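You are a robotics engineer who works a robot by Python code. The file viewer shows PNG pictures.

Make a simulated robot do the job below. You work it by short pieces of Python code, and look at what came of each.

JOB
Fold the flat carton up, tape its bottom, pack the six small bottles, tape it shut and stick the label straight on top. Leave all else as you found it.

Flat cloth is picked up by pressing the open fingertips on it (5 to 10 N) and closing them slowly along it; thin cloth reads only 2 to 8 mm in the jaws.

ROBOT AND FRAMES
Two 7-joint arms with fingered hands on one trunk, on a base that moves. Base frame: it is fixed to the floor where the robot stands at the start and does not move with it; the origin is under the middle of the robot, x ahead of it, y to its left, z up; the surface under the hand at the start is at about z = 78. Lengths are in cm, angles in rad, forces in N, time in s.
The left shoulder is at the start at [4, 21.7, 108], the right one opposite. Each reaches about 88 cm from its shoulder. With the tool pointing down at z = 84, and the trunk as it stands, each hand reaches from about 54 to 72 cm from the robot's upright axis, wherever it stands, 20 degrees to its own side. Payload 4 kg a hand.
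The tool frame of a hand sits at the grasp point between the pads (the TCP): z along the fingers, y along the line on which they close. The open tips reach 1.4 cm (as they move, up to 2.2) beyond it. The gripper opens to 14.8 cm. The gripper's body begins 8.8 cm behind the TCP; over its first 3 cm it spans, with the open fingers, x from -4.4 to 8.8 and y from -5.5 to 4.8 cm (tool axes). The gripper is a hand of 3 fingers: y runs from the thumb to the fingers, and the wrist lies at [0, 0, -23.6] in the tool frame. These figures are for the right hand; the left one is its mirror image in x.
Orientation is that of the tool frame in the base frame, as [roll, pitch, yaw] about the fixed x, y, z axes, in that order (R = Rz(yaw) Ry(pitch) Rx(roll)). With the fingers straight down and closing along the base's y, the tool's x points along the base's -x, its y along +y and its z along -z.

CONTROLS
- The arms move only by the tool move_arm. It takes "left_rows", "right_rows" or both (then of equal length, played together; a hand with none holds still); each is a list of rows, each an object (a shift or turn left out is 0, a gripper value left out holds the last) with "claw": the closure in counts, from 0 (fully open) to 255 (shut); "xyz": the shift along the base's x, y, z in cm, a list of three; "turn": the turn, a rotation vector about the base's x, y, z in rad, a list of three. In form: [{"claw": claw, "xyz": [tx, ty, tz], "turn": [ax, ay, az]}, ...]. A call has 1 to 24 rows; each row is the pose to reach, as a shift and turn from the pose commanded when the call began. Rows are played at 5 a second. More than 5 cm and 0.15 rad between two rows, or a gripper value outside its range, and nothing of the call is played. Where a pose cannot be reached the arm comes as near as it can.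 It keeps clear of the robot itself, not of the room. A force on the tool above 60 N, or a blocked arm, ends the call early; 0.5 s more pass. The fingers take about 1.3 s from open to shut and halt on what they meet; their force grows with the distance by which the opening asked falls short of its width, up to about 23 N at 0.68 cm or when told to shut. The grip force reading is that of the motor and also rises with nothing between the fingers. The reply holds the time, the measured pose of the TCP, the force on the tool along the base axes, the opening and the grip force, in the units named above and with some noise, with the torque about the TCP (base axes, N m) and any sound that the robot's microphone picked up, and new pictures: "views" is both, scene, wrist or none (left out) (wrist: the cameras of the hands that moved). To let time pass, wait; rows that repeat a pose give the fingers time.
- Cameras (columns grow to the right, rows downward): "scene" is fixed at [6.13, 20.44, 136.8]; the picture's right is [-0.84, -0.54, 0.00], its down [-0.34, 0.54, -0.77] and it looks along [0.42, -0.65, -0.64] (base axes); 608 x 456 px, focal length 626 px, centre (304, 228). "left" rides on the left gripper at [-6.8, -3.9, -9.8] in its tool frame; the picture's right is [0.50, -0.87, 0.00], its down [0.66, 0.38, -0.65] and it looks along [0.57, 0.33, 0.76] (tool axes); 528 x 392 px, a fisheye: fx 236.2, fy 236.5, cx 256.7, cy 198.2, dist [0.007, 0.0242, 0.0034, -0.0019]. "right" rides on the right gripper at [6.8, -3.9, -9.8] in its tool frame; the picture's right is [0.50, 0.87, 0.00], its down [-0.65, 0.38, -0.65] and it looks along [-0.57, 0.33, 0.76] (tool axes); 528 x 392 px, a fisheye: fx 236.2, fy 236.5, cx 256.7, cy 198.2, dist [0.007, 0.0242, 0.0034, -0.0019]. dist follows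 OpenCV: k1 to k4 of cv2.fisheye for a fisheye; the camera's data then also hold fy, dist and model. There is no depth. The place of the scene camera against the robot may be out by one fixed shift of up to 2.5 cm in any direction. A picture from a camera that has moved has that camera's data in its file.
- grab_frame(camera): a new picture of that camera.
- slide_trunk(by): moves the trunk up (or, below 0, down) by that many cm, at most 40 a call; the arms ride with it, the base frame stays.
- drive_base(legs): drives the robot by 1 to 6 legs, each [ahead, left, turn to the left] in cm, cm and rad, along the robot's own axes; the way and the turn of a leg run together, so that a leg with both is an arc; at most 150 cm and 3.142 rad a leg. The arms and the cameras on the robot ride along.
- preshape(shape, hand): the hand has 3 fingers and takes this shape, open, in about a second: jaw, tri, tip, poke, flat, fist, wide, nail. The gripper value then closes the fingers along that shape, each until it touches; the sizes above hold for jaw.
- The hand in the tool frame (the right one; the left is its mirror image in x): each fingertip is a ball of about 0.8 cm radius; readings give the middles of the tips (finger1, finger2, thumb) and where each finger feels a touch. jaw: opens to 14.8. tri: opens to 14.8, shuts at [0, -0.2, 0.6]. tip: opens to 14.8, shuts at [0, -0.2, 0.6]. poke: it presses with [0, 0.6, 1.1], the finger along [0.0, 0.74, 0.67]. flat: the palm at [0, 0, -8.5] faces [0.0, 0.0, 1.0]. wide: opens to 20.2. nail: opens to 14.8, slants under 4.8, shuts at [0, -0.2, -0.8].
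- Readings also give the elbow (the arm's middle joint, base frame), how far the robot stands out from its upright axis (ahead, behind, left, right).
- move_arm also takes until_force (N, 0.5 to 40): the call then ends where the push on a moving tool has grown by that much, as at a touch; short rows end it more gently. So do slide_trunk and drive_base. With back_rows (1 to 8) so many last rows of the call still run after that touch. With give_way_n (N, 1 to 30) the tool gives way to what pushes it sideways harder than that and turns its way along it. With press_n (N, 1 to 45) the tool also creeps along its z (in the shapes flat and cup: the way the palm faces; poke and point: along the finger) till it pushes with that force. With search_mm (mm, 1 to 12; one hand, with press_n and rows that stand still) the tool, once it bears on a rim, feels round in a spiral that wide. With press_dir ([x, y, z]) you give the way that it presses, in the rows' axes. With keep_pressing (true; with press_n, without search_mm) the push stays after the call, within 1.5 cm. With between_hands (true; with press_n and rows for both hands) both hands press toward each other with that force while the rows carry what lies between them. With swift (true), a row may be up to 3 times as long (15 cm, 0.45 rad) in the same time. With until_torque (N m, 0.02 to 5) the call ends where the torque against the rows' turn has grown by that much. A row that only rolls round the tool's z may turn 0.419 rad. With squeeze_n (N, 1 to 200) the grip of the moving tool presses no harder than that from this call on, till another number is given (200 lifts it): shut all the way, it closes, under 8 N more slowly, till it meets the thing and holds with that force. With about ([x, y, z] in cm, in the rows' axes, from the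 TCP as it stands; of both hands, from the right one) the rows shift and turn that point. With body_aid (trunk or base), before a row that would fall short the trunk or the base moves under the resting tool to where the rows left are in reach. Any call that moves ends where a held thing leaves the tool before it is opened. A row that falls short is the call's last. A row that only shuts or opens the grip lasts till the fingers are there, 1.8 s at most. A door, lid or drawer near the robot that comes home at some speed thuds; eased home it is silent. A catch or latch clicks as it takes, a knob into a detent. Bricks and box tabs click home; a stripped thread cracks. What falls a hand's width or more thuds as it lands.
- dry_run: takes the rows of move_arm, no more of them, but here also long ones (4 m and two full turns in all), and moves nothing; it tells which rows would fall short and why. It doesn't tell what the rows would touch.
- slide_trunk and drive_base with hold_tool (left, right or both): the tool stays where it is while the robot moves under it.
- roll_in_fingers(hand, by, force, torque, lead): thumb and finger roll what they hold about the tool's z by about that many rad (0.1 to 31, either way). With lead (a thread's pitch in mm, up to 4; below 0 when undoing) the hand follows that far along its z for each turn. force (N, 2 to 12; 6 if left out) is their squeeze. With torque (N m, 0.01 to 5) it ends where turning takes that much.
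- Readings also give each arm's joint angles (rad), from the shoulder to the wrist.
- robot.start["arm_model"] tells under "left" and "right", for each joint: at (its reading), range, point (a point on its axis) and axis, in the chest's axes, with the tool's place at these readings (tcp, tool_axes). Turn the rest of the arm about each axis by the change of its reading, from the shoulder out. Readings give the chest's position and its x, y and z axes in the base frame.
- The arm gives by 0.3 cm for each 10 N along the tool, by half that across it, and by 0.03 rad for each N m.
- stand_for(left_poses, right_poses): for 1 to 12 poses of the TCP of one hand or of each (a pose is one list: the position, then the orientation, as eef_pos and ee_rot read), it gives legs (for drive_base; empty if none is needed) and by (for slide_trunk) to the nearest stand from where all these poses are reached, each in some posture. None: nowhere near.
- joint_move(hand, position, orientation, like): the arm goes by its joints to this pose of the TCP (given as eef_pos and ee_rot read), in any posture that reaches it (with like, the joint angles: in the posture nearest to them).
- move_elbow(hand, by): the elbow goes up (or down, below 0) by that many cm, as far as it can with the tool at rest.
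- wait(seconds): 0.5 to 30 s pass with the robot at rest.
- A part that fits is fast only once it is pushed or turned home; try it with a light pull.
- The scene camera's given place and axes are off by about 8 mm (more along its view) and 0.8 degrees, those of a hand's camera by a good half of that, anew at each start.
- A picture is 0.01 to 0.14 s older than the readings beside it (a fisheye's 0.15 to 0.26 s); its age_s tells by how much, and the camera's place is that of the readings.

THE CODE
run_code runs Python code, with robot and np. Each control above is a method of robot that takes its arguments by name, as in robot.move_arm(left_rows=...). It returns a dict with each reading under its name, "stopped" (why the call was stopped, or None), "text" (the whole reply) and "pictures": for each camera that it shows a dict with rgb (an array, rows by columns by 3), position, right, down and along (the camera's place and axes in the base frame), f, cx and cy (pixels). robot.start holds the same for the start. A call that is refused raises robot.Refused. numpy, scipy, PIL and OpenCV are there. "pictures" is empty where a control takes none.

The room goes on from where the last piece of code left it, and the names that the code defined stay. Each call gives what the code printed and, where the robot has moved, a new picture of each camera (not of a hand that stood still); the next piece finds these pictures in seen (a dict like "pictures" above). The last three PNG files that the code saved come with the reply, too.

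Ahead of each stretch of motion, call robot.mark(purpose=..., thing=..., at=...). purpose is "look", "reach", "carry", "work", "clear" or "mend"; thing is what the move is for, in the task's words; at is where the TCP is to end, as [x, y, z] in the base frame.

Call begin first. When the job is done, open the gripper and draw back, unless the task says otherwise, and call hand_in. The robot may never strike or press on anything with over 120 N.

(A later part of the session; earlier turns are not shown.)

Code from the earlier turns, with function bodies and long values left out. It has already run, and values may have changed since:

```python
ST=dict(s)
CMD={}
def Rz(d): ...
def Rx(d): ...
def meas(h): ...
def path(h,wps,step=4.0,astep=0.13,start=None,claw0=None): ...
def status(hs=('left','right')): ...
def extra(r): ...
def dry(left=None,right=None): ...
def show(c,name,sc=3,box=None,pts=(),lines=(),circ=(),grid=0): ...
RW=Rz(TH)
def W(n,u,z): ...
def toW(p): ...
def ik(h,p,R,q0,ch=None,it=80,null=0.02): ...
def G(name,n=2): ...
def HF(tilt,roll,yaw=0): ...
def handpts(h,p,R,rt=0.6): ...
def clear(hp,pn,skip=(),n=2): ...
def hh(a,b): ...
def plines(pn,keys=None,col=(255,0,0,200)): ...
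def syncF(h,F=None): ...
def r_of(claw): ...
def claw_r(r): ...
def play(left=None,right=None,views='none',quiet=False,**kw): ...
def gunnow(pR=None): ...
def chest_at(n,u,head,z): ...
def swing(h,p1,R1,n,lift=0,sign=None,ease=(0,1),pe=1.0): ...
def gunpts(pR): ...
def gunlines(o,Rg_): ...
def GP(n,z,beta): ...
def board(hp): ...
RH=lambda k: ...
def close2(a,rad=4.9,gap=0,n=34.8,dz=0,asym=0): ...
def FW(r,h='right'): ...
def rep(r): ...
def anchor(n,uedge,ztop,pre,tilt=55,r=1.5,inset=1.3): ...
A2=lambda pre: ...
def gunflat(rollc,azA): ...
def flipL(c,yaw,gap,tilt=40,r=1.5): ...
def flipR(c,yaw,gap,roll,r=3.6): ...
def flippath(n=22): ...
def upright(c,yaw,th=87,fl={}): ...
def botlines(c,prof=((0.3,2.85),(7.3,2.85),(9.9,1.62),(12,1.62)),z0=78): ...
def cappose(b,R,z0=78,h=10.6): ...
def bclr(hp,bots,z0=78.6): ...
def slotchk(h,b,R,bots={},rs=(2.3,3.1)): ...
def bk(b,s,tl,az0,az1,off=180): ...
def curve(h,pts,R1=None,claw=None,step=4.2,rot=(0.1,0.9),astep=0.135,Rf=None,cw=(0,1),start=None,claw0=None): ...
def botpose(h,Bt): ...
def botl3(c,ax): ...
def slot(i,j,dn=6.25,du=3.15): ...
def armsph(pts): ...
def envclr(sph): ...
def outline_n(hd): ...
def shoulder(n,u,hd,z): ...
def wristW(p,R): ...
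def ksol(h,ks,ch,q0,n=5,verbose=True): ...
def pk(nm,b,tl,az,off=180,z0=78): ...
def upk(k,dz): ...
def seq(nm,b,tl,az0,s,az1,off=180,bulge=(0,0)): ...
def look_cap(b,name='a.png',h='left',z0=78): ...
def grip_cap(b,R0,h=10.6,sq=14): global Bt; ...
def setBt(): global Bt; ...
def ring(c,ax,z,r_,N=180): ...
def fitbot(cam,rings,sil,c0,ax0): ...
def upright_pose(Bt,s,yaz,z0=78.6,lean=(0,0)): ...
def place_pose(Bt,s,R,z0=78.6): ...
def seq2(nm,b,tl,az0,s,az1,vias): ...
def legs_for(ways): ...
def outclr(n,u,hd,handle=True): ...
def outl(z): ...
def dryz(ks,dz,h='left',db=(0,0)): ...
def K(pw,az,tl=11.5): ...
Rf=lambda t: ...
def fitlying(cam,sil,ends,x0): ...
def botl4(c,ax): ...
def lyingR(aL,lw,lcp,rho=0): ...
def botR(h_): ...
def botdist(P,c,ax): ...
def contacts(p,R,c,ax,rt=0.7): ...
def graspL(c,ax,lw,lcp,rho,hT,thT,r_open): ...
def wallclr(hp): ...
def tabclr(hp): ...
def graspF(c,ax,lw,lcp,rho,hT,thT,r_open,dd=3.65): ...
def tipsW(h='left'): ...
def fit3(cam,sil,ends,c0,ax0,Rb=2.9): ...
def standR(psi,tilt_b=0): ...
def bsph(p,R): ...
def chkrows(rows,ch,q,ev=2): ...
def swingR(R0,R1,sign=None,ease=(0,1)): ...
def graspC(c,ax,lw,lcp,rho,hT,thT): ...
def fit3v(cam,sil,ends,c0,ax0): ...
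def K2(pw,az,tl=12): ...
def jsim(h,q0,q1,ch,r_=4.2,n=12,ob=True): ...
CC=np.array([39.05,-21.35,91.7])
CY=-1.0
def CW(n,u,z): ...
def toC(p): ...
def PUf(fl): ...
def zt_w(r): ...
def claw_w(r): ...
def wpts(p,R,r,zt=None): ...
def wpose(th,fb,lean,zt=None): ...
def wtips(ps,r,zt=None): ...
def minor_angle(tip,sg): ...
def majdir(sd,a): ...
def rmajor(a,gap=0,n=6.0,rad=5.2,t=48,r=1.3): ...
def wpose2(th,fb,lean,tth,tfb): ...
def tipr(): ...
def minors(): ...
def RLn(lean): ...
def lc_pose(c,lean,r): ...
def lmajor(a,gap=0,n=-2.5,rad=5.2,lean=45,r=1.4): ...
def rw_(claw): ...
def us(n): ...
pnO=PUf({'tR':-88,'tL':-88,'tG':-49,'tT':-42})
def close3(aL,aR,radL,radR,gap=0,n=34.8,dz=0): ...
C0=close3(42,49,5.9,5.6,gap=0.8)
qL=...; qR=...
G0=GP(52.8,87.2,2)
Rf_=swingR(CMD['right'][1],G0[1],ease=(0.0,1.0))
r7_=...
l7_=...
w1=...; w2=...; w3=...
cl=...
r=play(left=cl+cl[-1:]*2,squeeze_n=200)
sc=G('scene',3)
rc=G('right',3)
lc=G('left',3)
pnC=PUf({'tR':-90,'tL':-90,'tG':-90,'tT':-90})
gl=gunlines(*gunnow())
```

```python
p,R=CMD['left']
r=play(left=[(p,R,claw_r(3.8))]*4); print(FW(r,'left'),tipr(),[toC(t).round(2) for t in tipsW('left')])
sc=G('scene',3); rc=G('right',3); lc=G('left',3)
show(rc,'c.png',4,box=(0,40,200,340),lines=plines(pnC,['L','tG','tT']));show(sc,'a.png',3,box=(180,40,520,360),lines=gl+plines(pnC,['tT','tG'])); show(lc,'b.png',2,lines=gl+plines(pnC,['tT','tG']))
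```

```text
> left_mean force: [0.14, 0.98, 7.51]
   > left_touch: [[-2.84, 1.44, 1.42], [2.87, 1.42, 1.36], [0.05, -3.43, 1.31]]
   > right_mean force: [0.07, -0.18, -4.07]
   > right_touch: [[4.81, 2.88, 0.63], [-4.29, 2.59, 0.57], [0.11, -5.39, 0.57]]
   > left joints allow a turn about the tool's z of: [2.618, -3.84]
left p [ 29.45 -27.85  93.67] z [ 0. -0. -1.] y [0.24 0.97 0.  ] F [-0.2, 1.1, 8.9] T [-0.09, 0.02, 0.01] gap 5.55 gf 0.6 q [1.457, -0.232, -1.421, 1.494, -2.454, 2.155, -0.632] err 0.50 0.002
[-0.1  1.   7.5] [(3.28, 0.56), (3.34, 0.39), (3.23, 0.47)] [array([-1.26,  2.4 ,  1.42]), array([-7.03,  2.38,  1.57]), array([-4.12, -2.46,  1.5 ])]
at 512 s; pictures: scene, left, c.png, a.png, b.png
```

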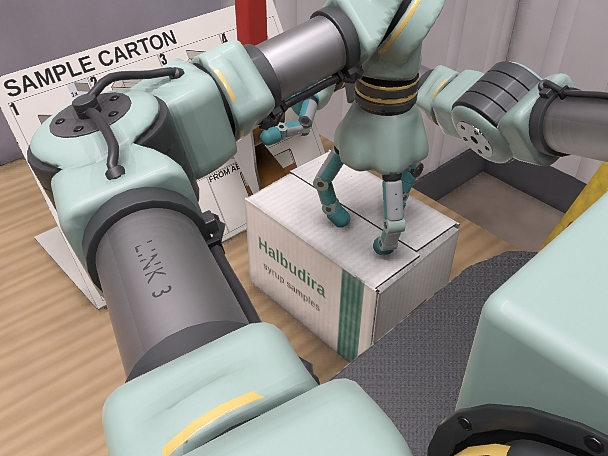

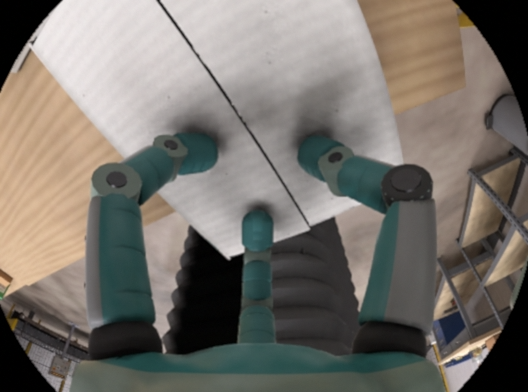

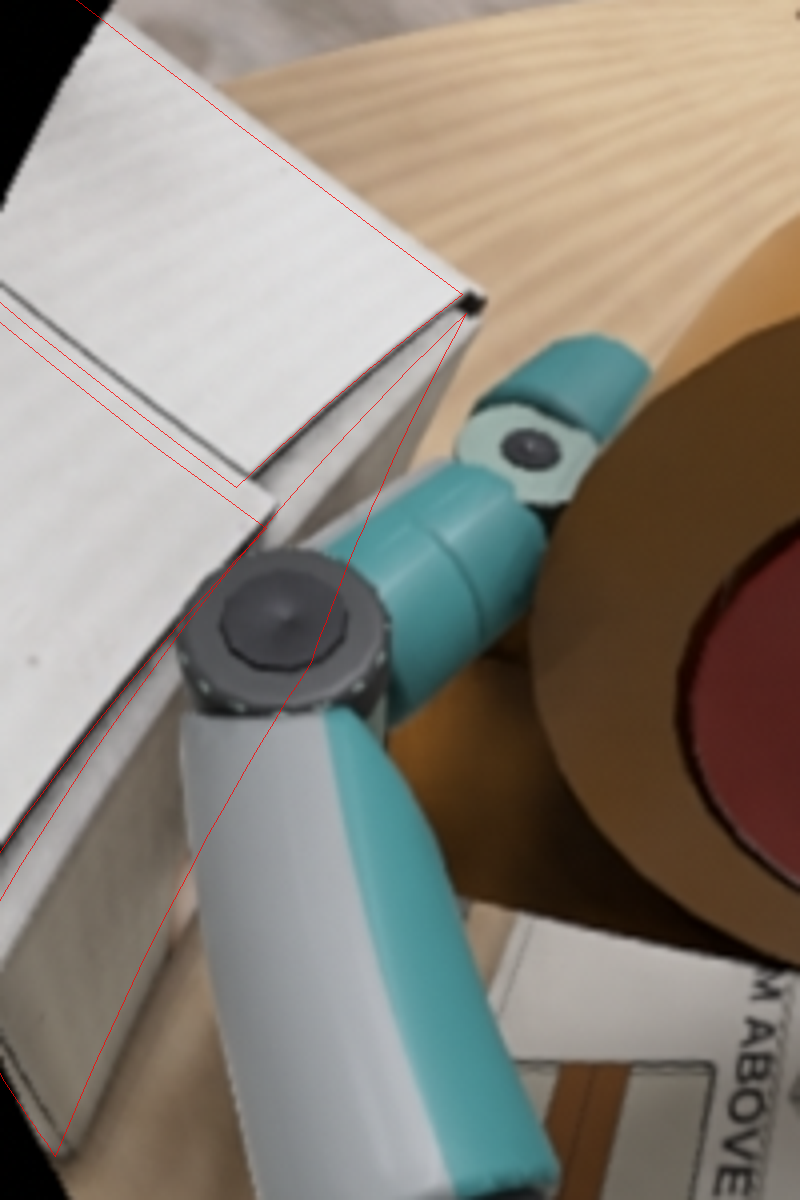

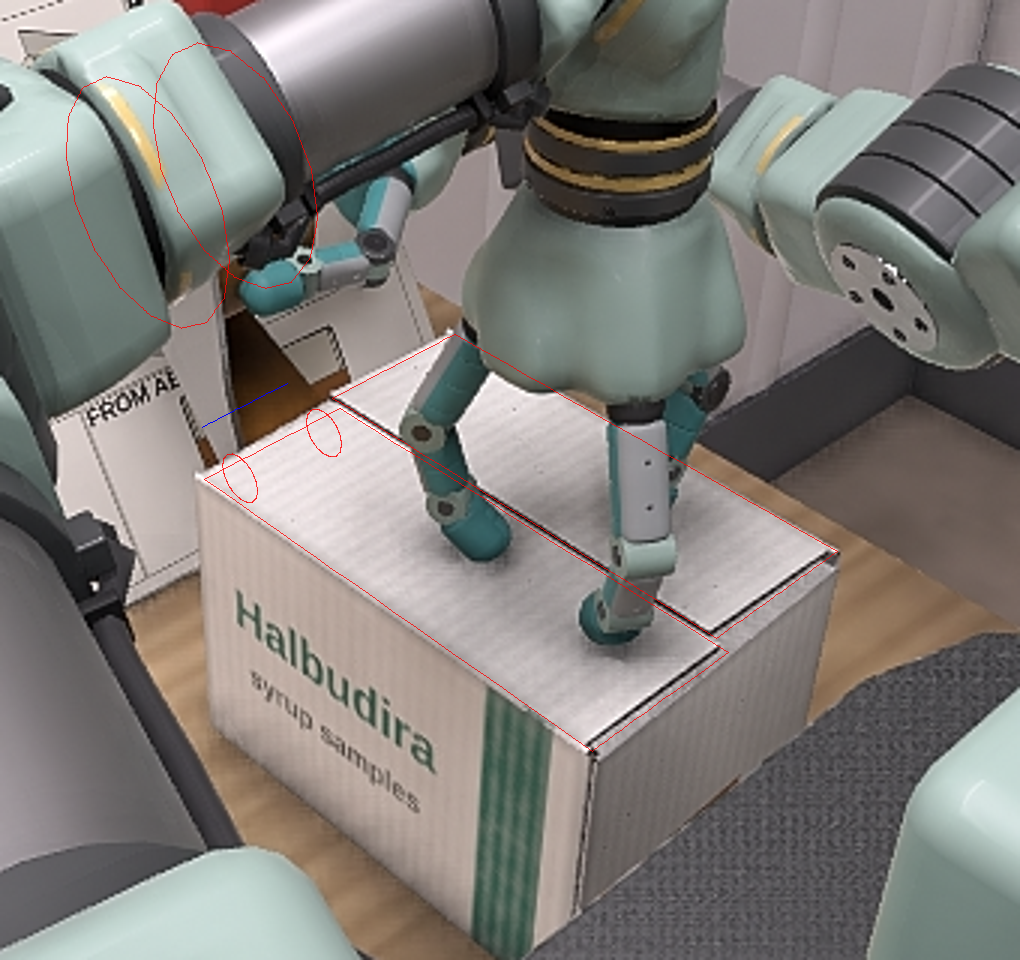

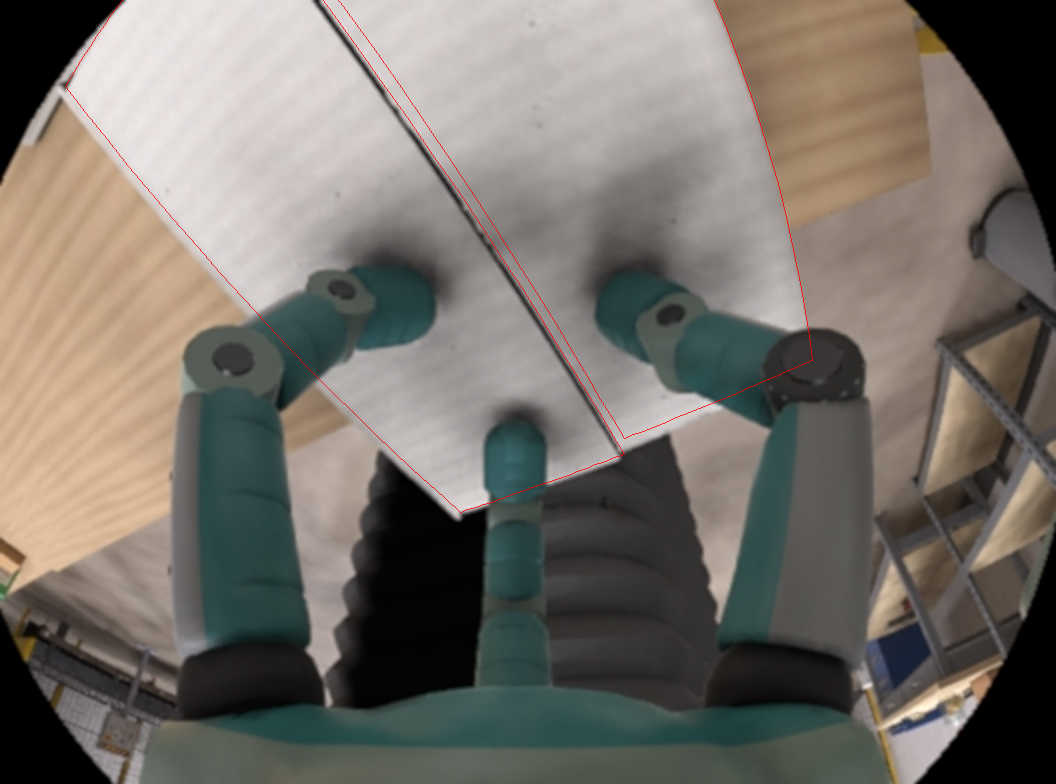

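```python
def us(n): return -21.2-(n-39.05)*np.tan(np.radians(1.0))
p,R=CMD['left']
r=play(left=path('left',[(p+[0,0,-0.5],R,None,2),(None,None,None,1)]),quiet=True); print(FW(r,'left'),tipr(),[toC(t).round(2) for t in tipsW('left')])
robot.mark(purpose='work',thing='tape gun: start the tape on the far wall',at=[float(x) for x in GP(50.6,87.0,0)[0]])
r=play(right=path('right',[GP(51.6,87.0,0)+(2,),GP(49.6,87.0,0)+(7,)]),until_force=4,quiet=True); rep(r); status()
print(toW(np.array(ST['right_elbow'])))
```

```text
[-0.1  0.3 19.7] [(3.25, 0.42), (3.34, 0.39), (3.3, 0.5)] [array([-1.24,  2.35,  1.41]), array([-7.01,  2.41,  1.41]), array([-3.99, -2.51,  1.33])]
STOPPED stopped in row 7 (right hand): the force on the tool changed by as much as was asked; the commanded pose now lies on the row's line, as far along as the tool got 
roller [ 51.3  -21.52  86.74] beta 0.7 Fr [ 3.6 -0.6 -0.7] Tr [-0.01 -0.36  0.09] Fl [0.9 1.3 6.7] gf 22.9 stopped in row 7 (right hand): the force on the tool changed by as much as was asked; the commanded pose now lies on the row's line, as far along as the tool got
  >> heard: rip
left p [ 29.43 -27.89  93.84] z [-0. -0. -1.] y [ 0.24  0.97 -0.  ] F [1.2, 1.1, 6.7] T [-0.07, -0.01, -0.03] gap 5.59 gf 0.4 q [1.459, -0.23, -1.419, 1.497, -2.447, 2.15, -0.63] err 1.15 0.004
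right p [ 50.84 -33.56  97.22] z [0.24 0.97 0.  ] y [ 0.94 -0.23  0.24] F [3.4, -1.4, -4.6] T [-0.09, -0.35, 0.09] gap 9.82 gf 22.9 q [0.929, 0.428, -0.276, 0.716, -1.817, 2.119, 2.218] err 0.00 0.000
[ 29.05 -39.08  99.18]
at 514 s; pictures: scene, right
```

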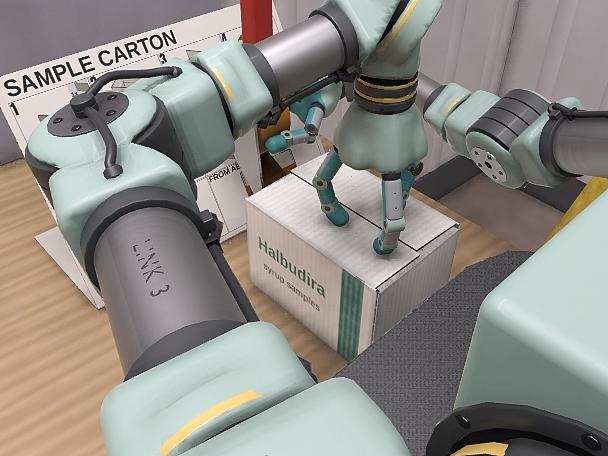

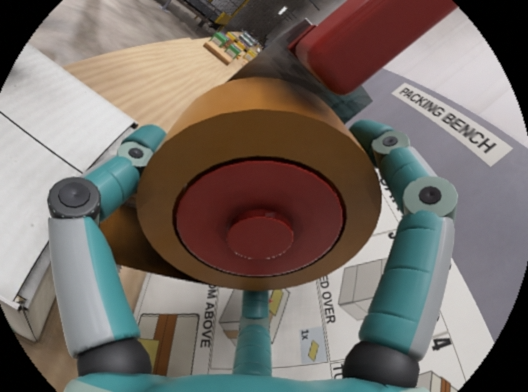

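```python
syncF('left'); syncF('right',F=np.array(ST['right_ft_force'])+[0,0,3.9]); p,R=CMD['left']
r=play(left=path('left',[(p+[0,0,-0.42],R,None,2),(None,None,None,1)]),quiet=True); rep(r)
p,R=CMD['right']; dn=W(-1,0,0)
r=play(right=[(p,R,255)]*2+path('right',[(p+W(0,0.1,4.7),R,255)],step=0.6),press_n=6,press_dir=[float(x) for x in dn],quiet=True); rep(r); extra(r); status()
rc=G('right',2); sc=G('scene',2); gl=gunlines(*gunnow())
show(rc,'c.png',2,lines=gl+plines(pnC,['L','tG','tT']));show(sc,'a.png',3,box=(180,40,520,360),lines=gl+plines(pnC,['tT','tG']))
```

```text
roller [ 51.25 -21.51  86.77] beta 0.7 Fr [ 3.9  0.1 -1.3] Tr [ 0.01 -0.47  0.07] Fl [ 0.3  0.1 13. ] gf 22.9 None
roller [ 51.25 -21.38  91.53] beta 1.1 Fr [5.6 0.2 0.5] Tr [ 0.03 -0.58  0.06] Fl [-0.4  1.6 13.6] gf 23.0 None
  >> heard: rip
   > left_touch: [[-2.79, 1.74, 1.38], [2.85, 1.81, 1.37], [0.15, -3.68, 1.48]]
   > right_touch: [[4.92, 2.96, 0.5], [-4.34, 2.78, 0.56], [0.19, -5.03, 0.73]]
   > right joints allow a turn about the tool's z of: [0.698, -5.411]
   > heard: rip
left p [ 29.43 -27.77  93.67] z [ 0. -0. -1.] y [ 0.24  0.97 -0.  ] F [0.0, 1.6, 13.6] T [0.03, 0.0, 0.02] gap 5.64 gf 0.4 q [1.457, -0.23, -1.422, 1.497, -2.449, 2.147, -0.628] err 0.47 0.005
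right p [ 50.76 -33.37 102.05] z [0.23 0.97 0.  ] y [ 0.94 -0.23  0.24] F [5.5, -1.1, -3.4] T [-0.1, -0.57, 0.06] gap 9.83 gf 23.0 q [0.932, 0.443, -0.229, 0.867, -1.796, 2.077, 2.395] err 0.15 0.019
at 517 s; pictures: scene, right, c.png, a.png
```

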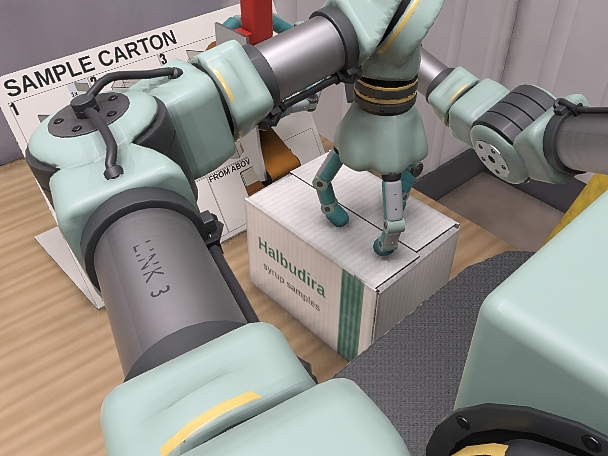

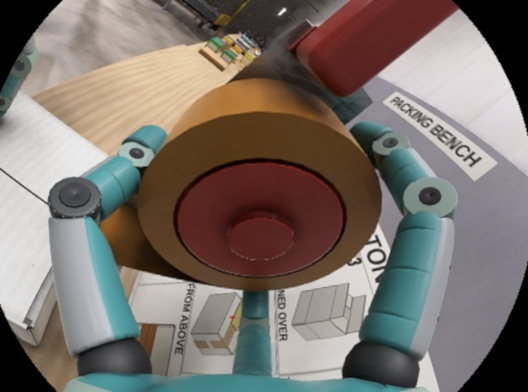

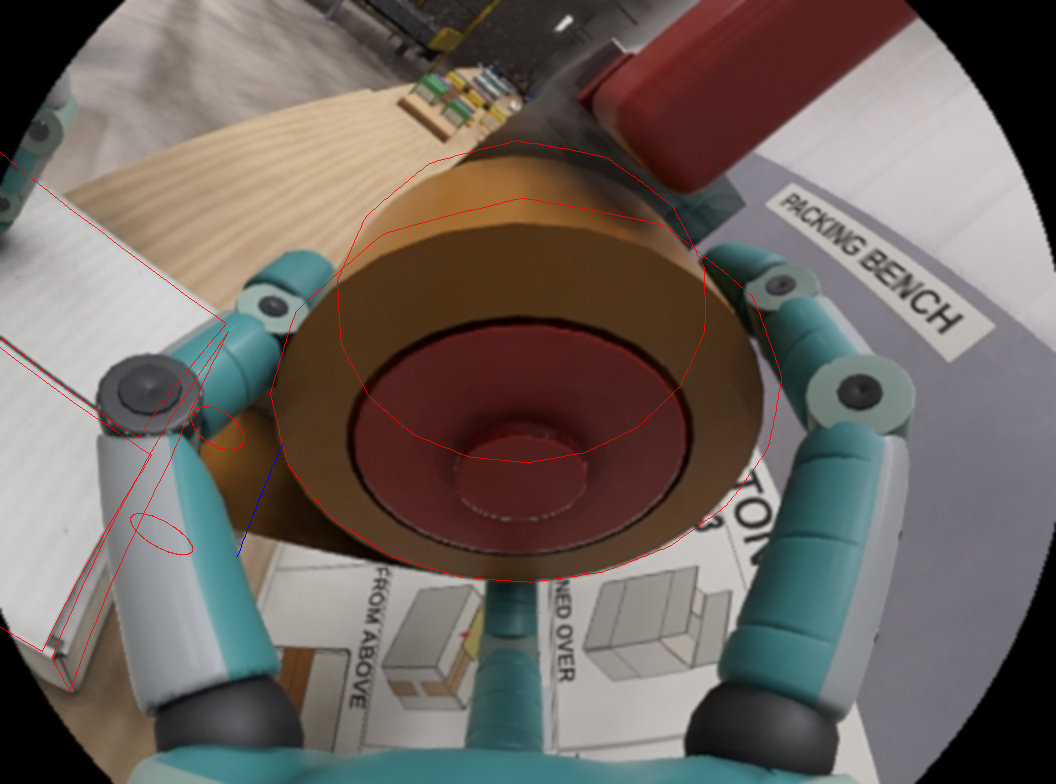

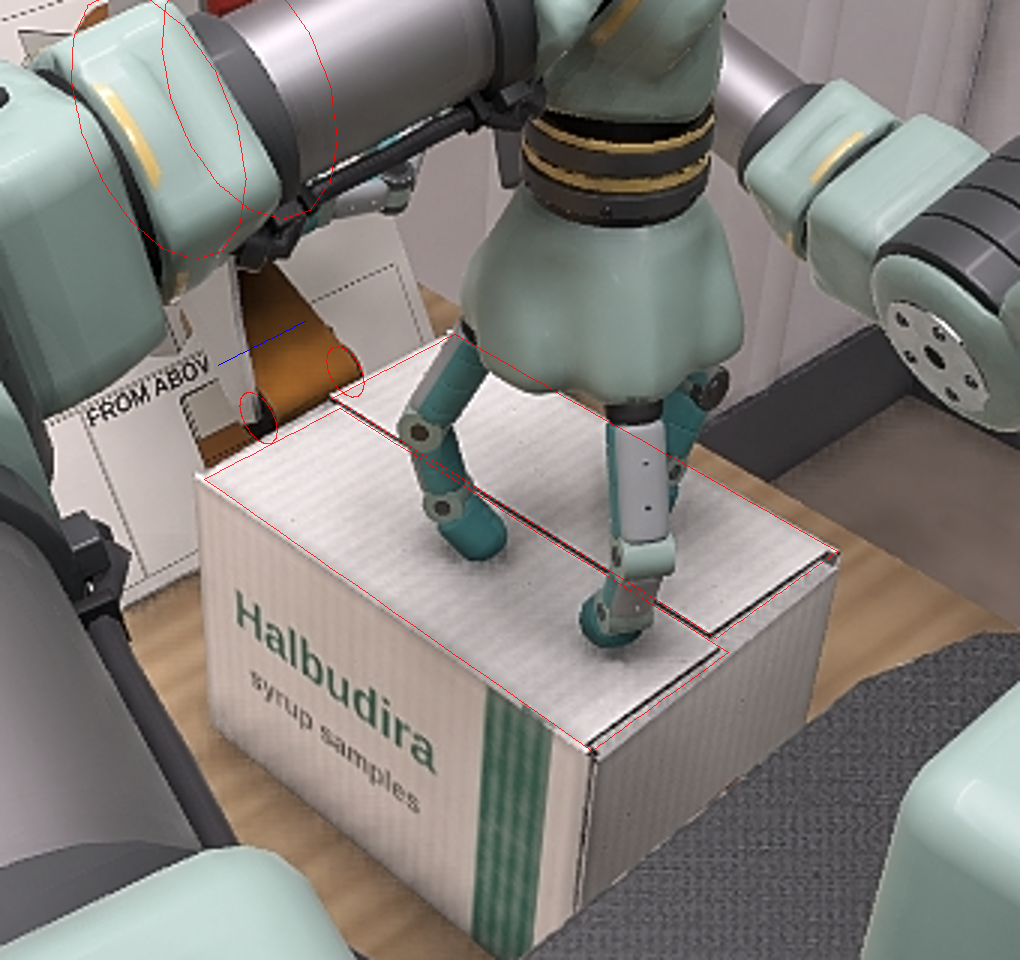

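```python
syncF('right',F=np.array(ST['right_ft_force'])+[0,0,3.9]); o,_=gunnow(CMD['right']); print(o)
wp=[GP(50.9,92.05,0),GP(50.7,92.45,0),GP(50.35,92.72,-1),GP(49.9,92.8,-2),GP(49.2,92.75,-3.5),GP(48.4,92.7,-5),GP(47.6,92.68,-6.5),GP(46.8,92.66,-8),GP(46,92.65,-9)]
pL,RL=meas('left'); hl=handpts('left',pL,RL,3.3)
print([hh(hl,RH(q)) for q in wp[-3:]])
robot.mark(purpose='work',thing='tape gun: tape along the top seam',at=[float(x) for x in wp[-1][0]])
r=play(right=wp+wp[-1:]*2,quiet=True); rep(r); extra(r); status()
rc=G('right',2); sc=G('scene',2); lc=G('left',2); gl=gunlines(*gunnow())
show(rc,'c.png',2,lines=gl+plines(pnC,['L','tG','tT']));show(sc,'a.png',3,box=(180,40,520,360),lines=gl+plines(pnC,['tT','tG']))
```

```text
[ 50.99 -21.38  91.62]
[(4.2, 'cam', 'th0'), (3.6, 'cam', 'th1'), (3.1, 'cam', 'th0')]
roller [ 45.77 -21.3   92.86] beta -9.8 Fr [-0.1 -0.1  3.5] Tr [ 0.03  0.38 -0.03] Fl [ 0.1  0.8 12.8] gf 23.0 None
  >> heard: rip, rip
   > left_mean force: [0.3, 0.8, 12.75]
   > left_touch: [[-2.84, 1.75, 1.4], [2.9, 1.67, 1.41], [0.13, -3.69, 1.4]]
   > right_mean force: [-0.13, -0.09, -0.43]
   > right_touch: [[4.74, 3.19, 0.65], [-4.42, 2.7, 0.59], [0.06, -5.09, 0.59]]
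   > right joints allow a turn about the tool's z of: [0.349, -5.585]
   > heard: rip, rip
left p [ 29.41 -27.77  93.66] z [ 0. -0. -1.] y [ 0.24  0.97 -0.  ] F [0.4, 0.6, 12.5] T [0.06, -0.01, 0.03] gap 5.72 gf 0.6 q [1.457, -0.23, -1.424, 1.492, -2.449, 2.147, -0.63] err 0.46 0.004
right p [ 47.26 -32.55 102.11] z [0.24 0.97 0.  ] y [ 0.97 -0.24  0.05] F [-0.1, -0.2, 0.2] T [0.11, 0.36, -0.03] gap 9.84 gf 23.0 q [0.794, 0.464, -0.136, 1.121, -1.772, 2.023, 2.742] err 0.14 0.015
at 520 s; pictures: scene, right, c.png, a.png
```

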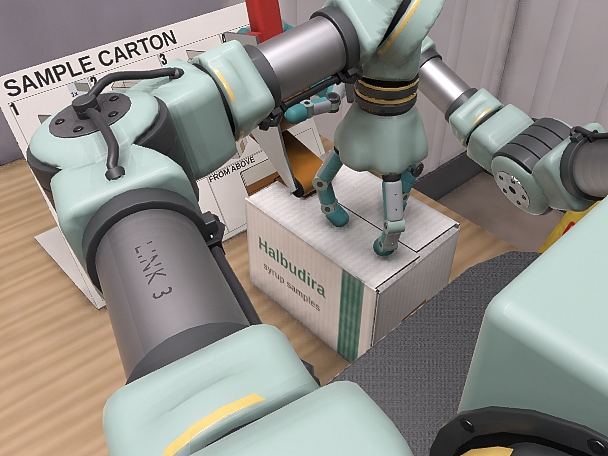

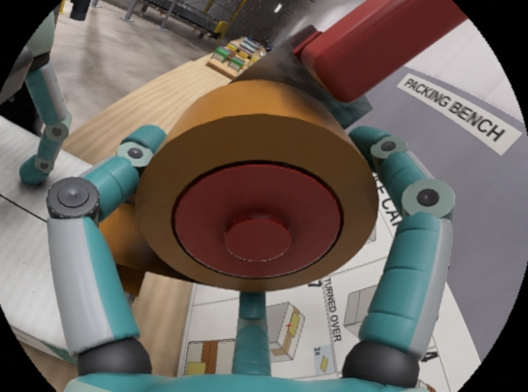

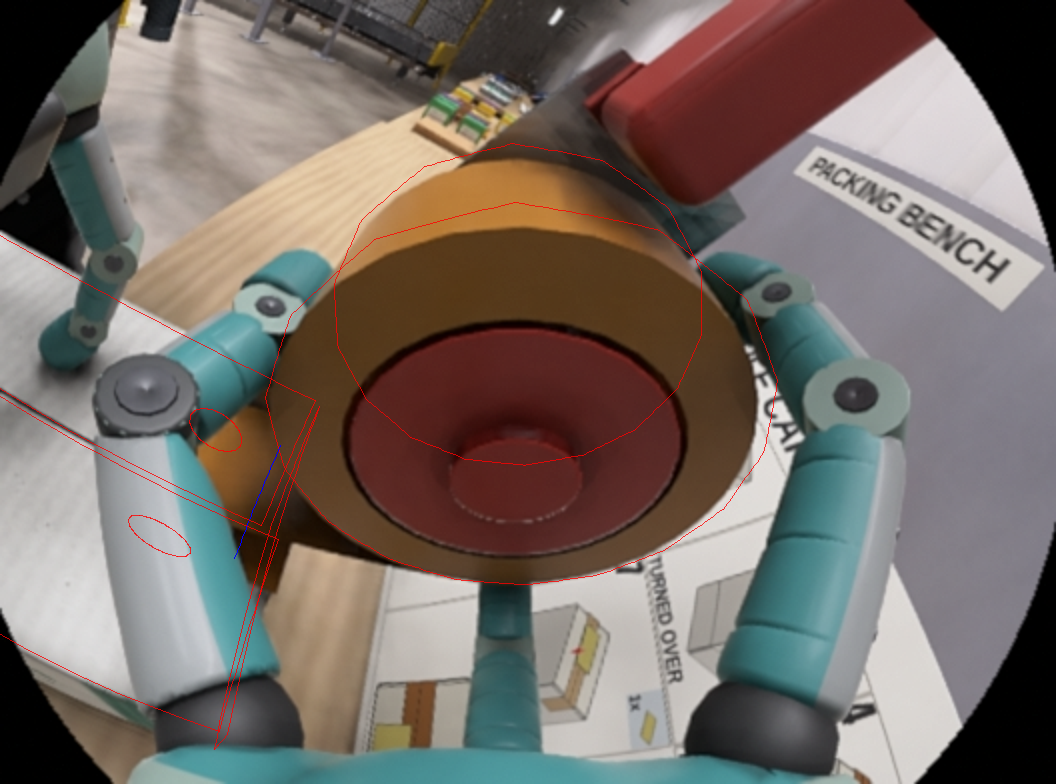

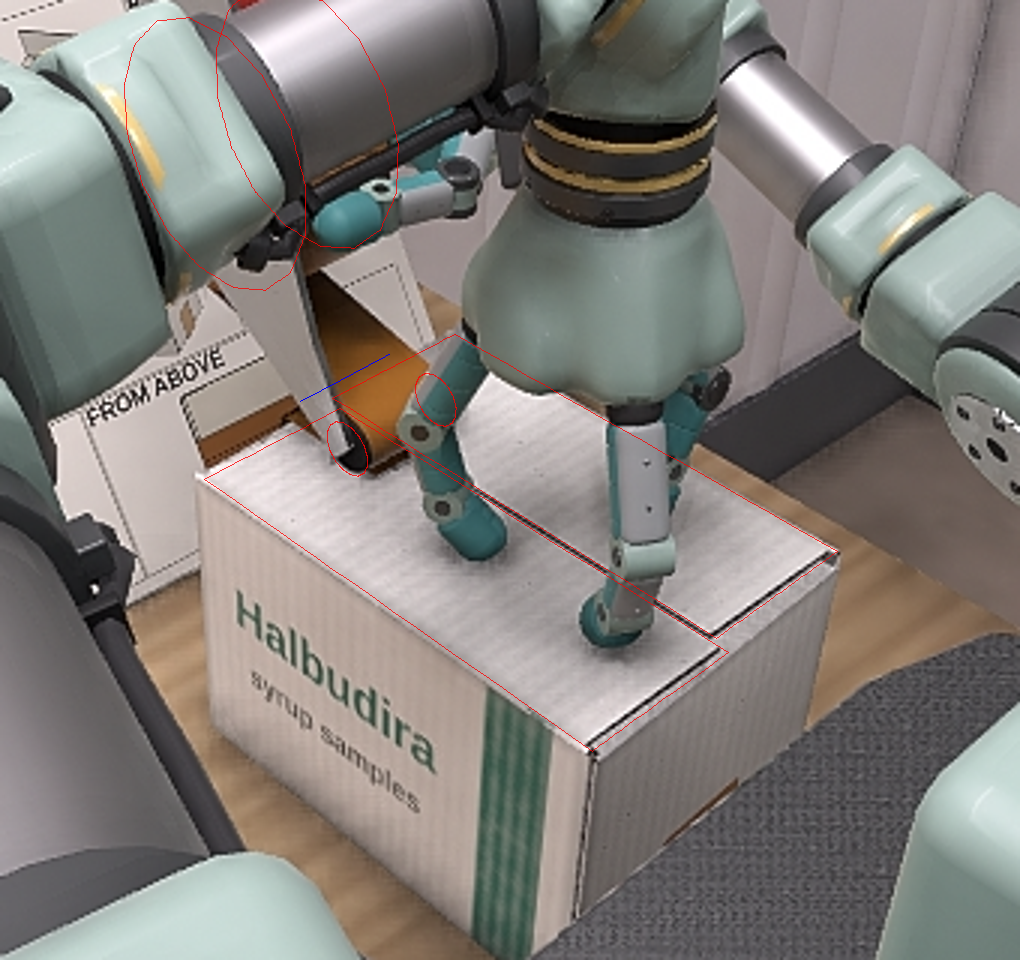

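```python
r=play(right=path('right',[GP(46.1,91.95,-7)+(3,),(None,None,255,2)]),quiet=True); rep(r)
An=anchor(38.0,-13.85,92.15,1.0,inset=1.15); Aup=anchor(38.0,-13.85,92.15,-1.3,inset=1.0)
syncF('left'); p,R=CMD['left']
l8_=curve('left',[p+W(0,0.6,2.3),W(36.3,-17.0,97.3),Aup[0],An[0]],R1=An[1],claw=An[2],step=1.3,rot=(0.15,0.8),cw=(0.2,0.7),astep=0.14)
q=CMD['right']
for l in l8_[::2]+l8_[-1:]:
    hl=handpts('left',l[0],l[1],r_of(l[2])); print(toW(l[0]).round(1),clear(hl,pnC,n=1),hh(hl,RH(q)))
hl=handpts('left',An[0],An[1],1.5); print('min u',min((round(c[1]-rr,2),nm) for c,rr,nm in hl))
dry(left=l8_)
```

```text
roller [ 45.74 -21.23  92.35] beta -8.5 Fr [0.9 0.2 9.8] Tr [ 0.11  0.68 -0.06] Fl [ 0.5  0.6 13. ] gf 23.0 None
[ 34.9 -20.3  94.3] [(0.6, 'fa2', 'tT')] (3.6, 'cam', 'th1')
[ 35.1 -19.3  96.2] [(2.2, 'fa2', 'tT')] (4.4, 'cam', 'roll')
[ 36.  -17.6  97.2] [(3.0, 'fa2', 'tT')] (4.9, 'cam', 'roll')
[ 37.1 -15.8  96.8] [(2.7, 'fa2', 'tT')] (6.0, 'cam', 'roll')
[ 38.  -14.8  95.2] [(1.2, 'fa2', 'tT')] (5.8, 'fb2', 'roller')
[ 38.  -14.9  93.1] [(-1.0, 'fa2', 'tT')] (5.4, 'fb2', 'roller')
[ 38.  -14.9  93.1] [(-1.0, 'fa2', 'tT')] (5.4, 'fb2', 'roller')
min u (np.float64(-17.24), 'th2')
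every row is in reach
left fingertips at the last pose, as now bent (base frame): [[36.7, -23.3, 91.3], [30.9, -22.0, 91.2], [33.1, -25.5, 95.5]]
at 522 s; pictures: scene
```

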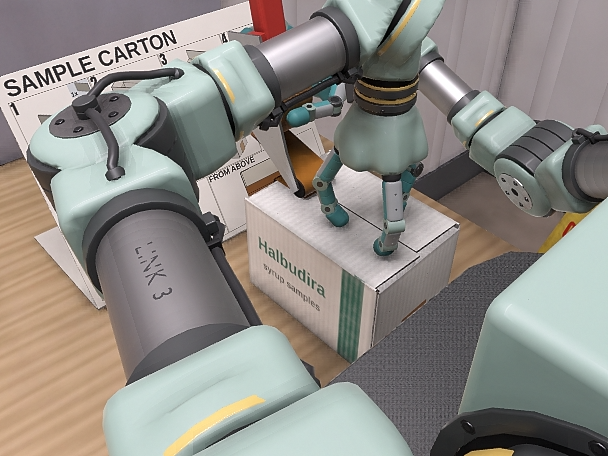

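```python
robot.mark(purpose='work',thing='carton, steadied at its left edge for taping',at=[float(x) for x in An[0]])
r=play(left=l8_+l8_[-1:]*2,quiet=True); rep(r); extra(r); status(); print(tipr(),[toC(t).round(2) for t in tipsW('left')])
rc=G('right',2); sc=G('scene',2); lc=G('left',2); gl=gunlines(*gunnow())
show(lc,'b.png',2,lines=gl+plines(pnC,['tG','tT']));show(sc,'a.png',3,box=(180,40,520,360),lines=gl+plines(pnC,['tT','tG']))
```

```text
roller [ 45.72 -21.32  92.42] beta -8.4 Fr [-0.5 -0.2  8.1] Tr [-0.02  0.72  0.02] Fl [-0.9  3.6 10. ] gf 23.0 None
   > left_mean force: [-0.06, 3.68, 10.03]
   > left_touch: [[-1.36, 1.0, 1.02], [1.42, 1.04, 1.0], -]
   > right_mean force: [-0.57, -0.08, 4.16]
   > right_touch: [[5.1, 3.12, 0.56], [-4.04, 2.71, 0.66], [0.1, -5.03, 0.49]]
   > left joints allow a turn about the tool's z of: [4.189, -4.189]
left p [ 33.68 -23.    93.7 ] z [-0.18 -0.8  -0.57] y [ 0.13  0.55 -0.82] F [0.1, 3.4, 14.1] T [0.03, 0.04, -0.04] gap 1.25 gf 0.1 q [0.771, 0.262, -0.836, 1.984, -2.363, 1.503, -0.756] err 0.65 0.013
right p [ 46.99 -32.49 101.85] z [0.23 0.97 0.  ] y [ 0.97 -0.23  0.08] F [-0.8, 0.1, 4.6] T [0.14, 0.71, 0.02] gap 9.71 gf 23.0 q [0.784, 0.469, -0.136, 1.122, -1.763, 2.025, 2.71] err 0.32 0.026
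[(1.17, 0.43), (1.11, 0.51), (1.54, 0.55)] [array([-0.07,  6.4 ,  1.43]), array([-2.23,  6.23,  1.45]), array([-1.24,  5.17,  2.96])]
at 525 s; pictures: scene, left, b.png, a.png
```

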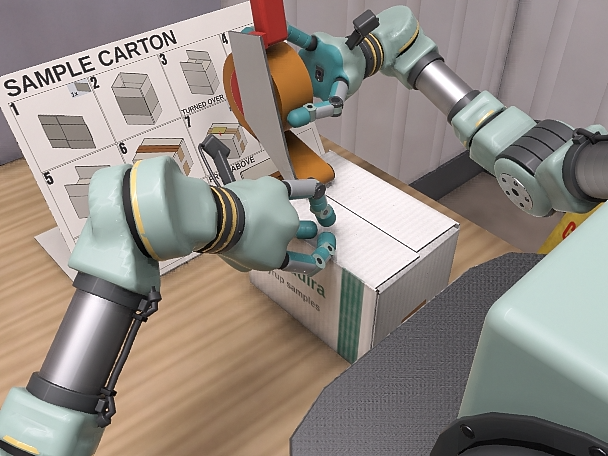

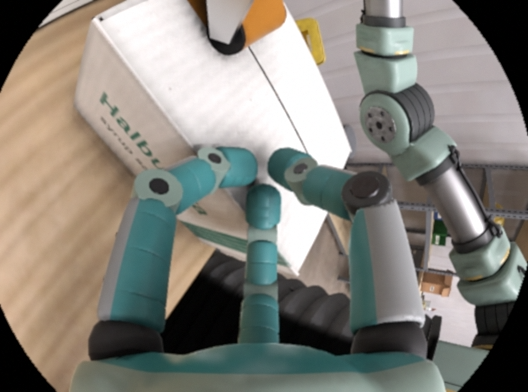

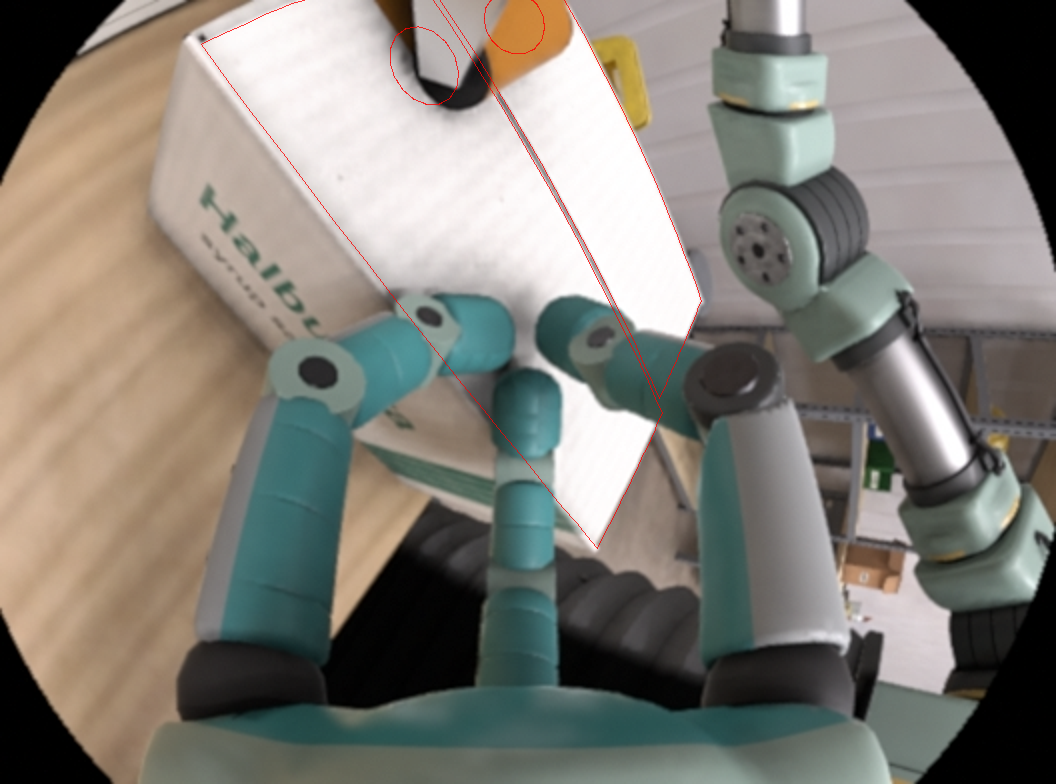

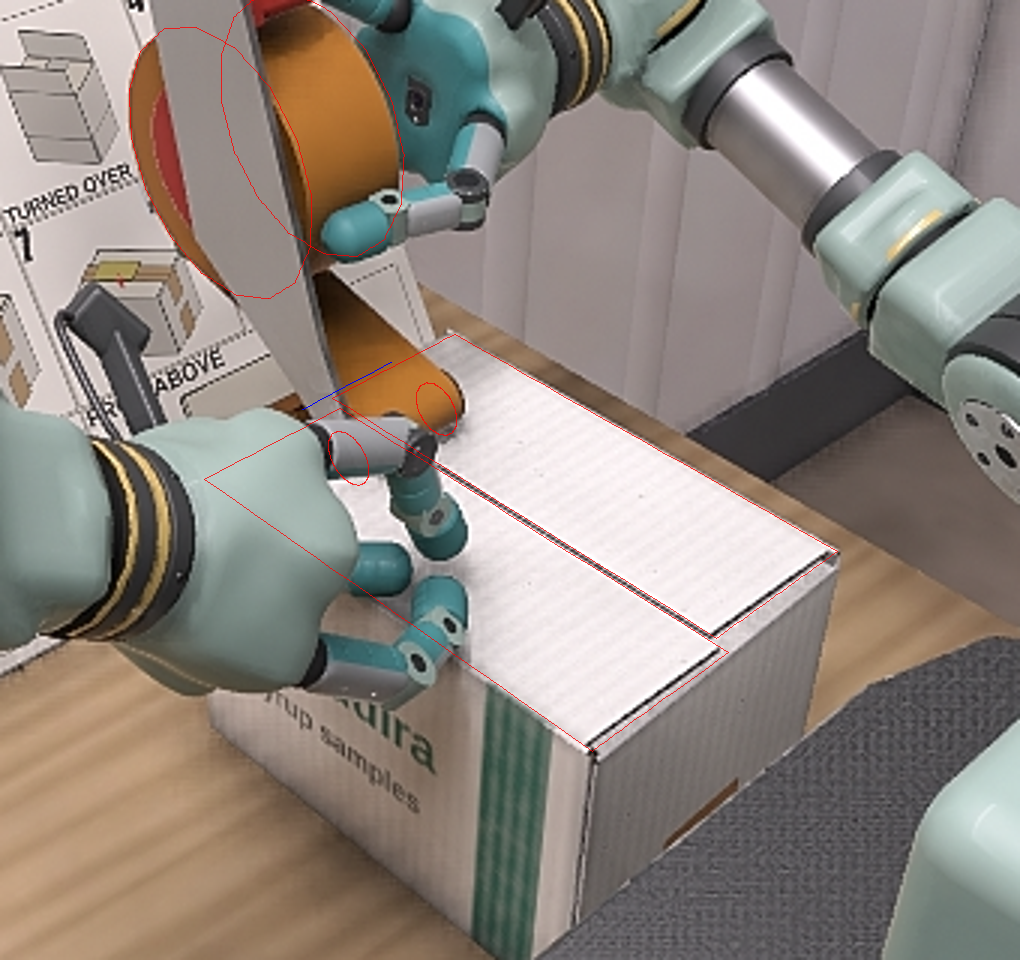

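```python
ns=np.linspace(46.1,37.0,13)[1:]; bs=np.interp(ns,[37,46.1],[22,-7]); zs=np.interp(bs,[-7,5,22],[91.95,92.4,92.75])
wp=[GP(n,z,b) for n,z,b in zip(ns,zs,bs)]
pL,RL=meas('left'); hl=handpts('left',pL,RL,1.5); print([hh(hl,RH(q)) for q in wp[::3]+wp[-1:]])
robot.mark(purpose='work',thing='tape gun: tape along the top seam',at=[float(x) for x in wp[-1][0]])
r=play(right=wp+wp[-1:]*2,press_n=6,press_dir=[0,0,-1],quiet=True); rep(r); extra(r); status(); print(toW(np.array(ST['right_elbow'])))
rc=G('right',2); sc=G('scene',2); lc=G('left',2); gl=gunlines(*gunnow())
show(lc,'b.png',2,lines=gl+plines(pnC,['tG','tT']));show(sc,'a.png',3,box=(180,40,520,360),lines=gl+plines(pnC,['tT','tG']))
```

```text
[(5.0, 'fb2', 'roller'), (3.6, 'fb2', 'roller'), (2.3, 'th2', 'roller'), (1.6, 'th2', 'roller'), (1.6, 'th2', 'roller')]
roller [ 36.84 -20.98  92.6 ] beta 22.0 Fr [ 0.9 -0.2  9.9] Tr [-0.05  0.06  0.01] Fl [-0.4 -0.2 21. ] gf 23.1 None
  >> heard: rip, rip
   > left_mean force: [-0.44, -0.14, 21.03]
   > left_touch: [[-1.67, 1.48, 1.11], [1.49, 1.43, 1.11], -]
   > right_mean force: [0.84, -0.37, 6.04]
   > right_touch: [[5.23, 3.18, 0.57], [-3.85, 2.91, 0.62], [0.03, -4.81, 0.6]]
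   > right joints allow a turn about the tool's z of: [0.349, -5.585]
   > heard: rip, rip
left p [ 33.58 -23.06  94.09] z [-0.18 -0.81 -0.56] y [ 0.14  0.54 -0.83] F [0.9, -0.3, 22.6] T [-0.05, 0.01, 0.01] gap 1.27 gf 0.0 q [0.775, 0.258, -0.833, 1.984, -2.361, 1.499, -0.754] err 1.04 0.020
right p [ 32.77 -28.86 104.47] z [0.23 0.97 0.01] y [ 0.8  -0.2   0.57] F [1.3, 0.0, 5.2] T [-0.04, 0.07, 0.01] gap 9.73 gf 23.1 q [0.382, 0.527, 0.136, 1.841, -1.621, 1.866, 2.62] err 0.26 0.003
[ 14.8  -43.57  89.02]
at 528 s; pictures: scene, right, left, b.png, a.png
```

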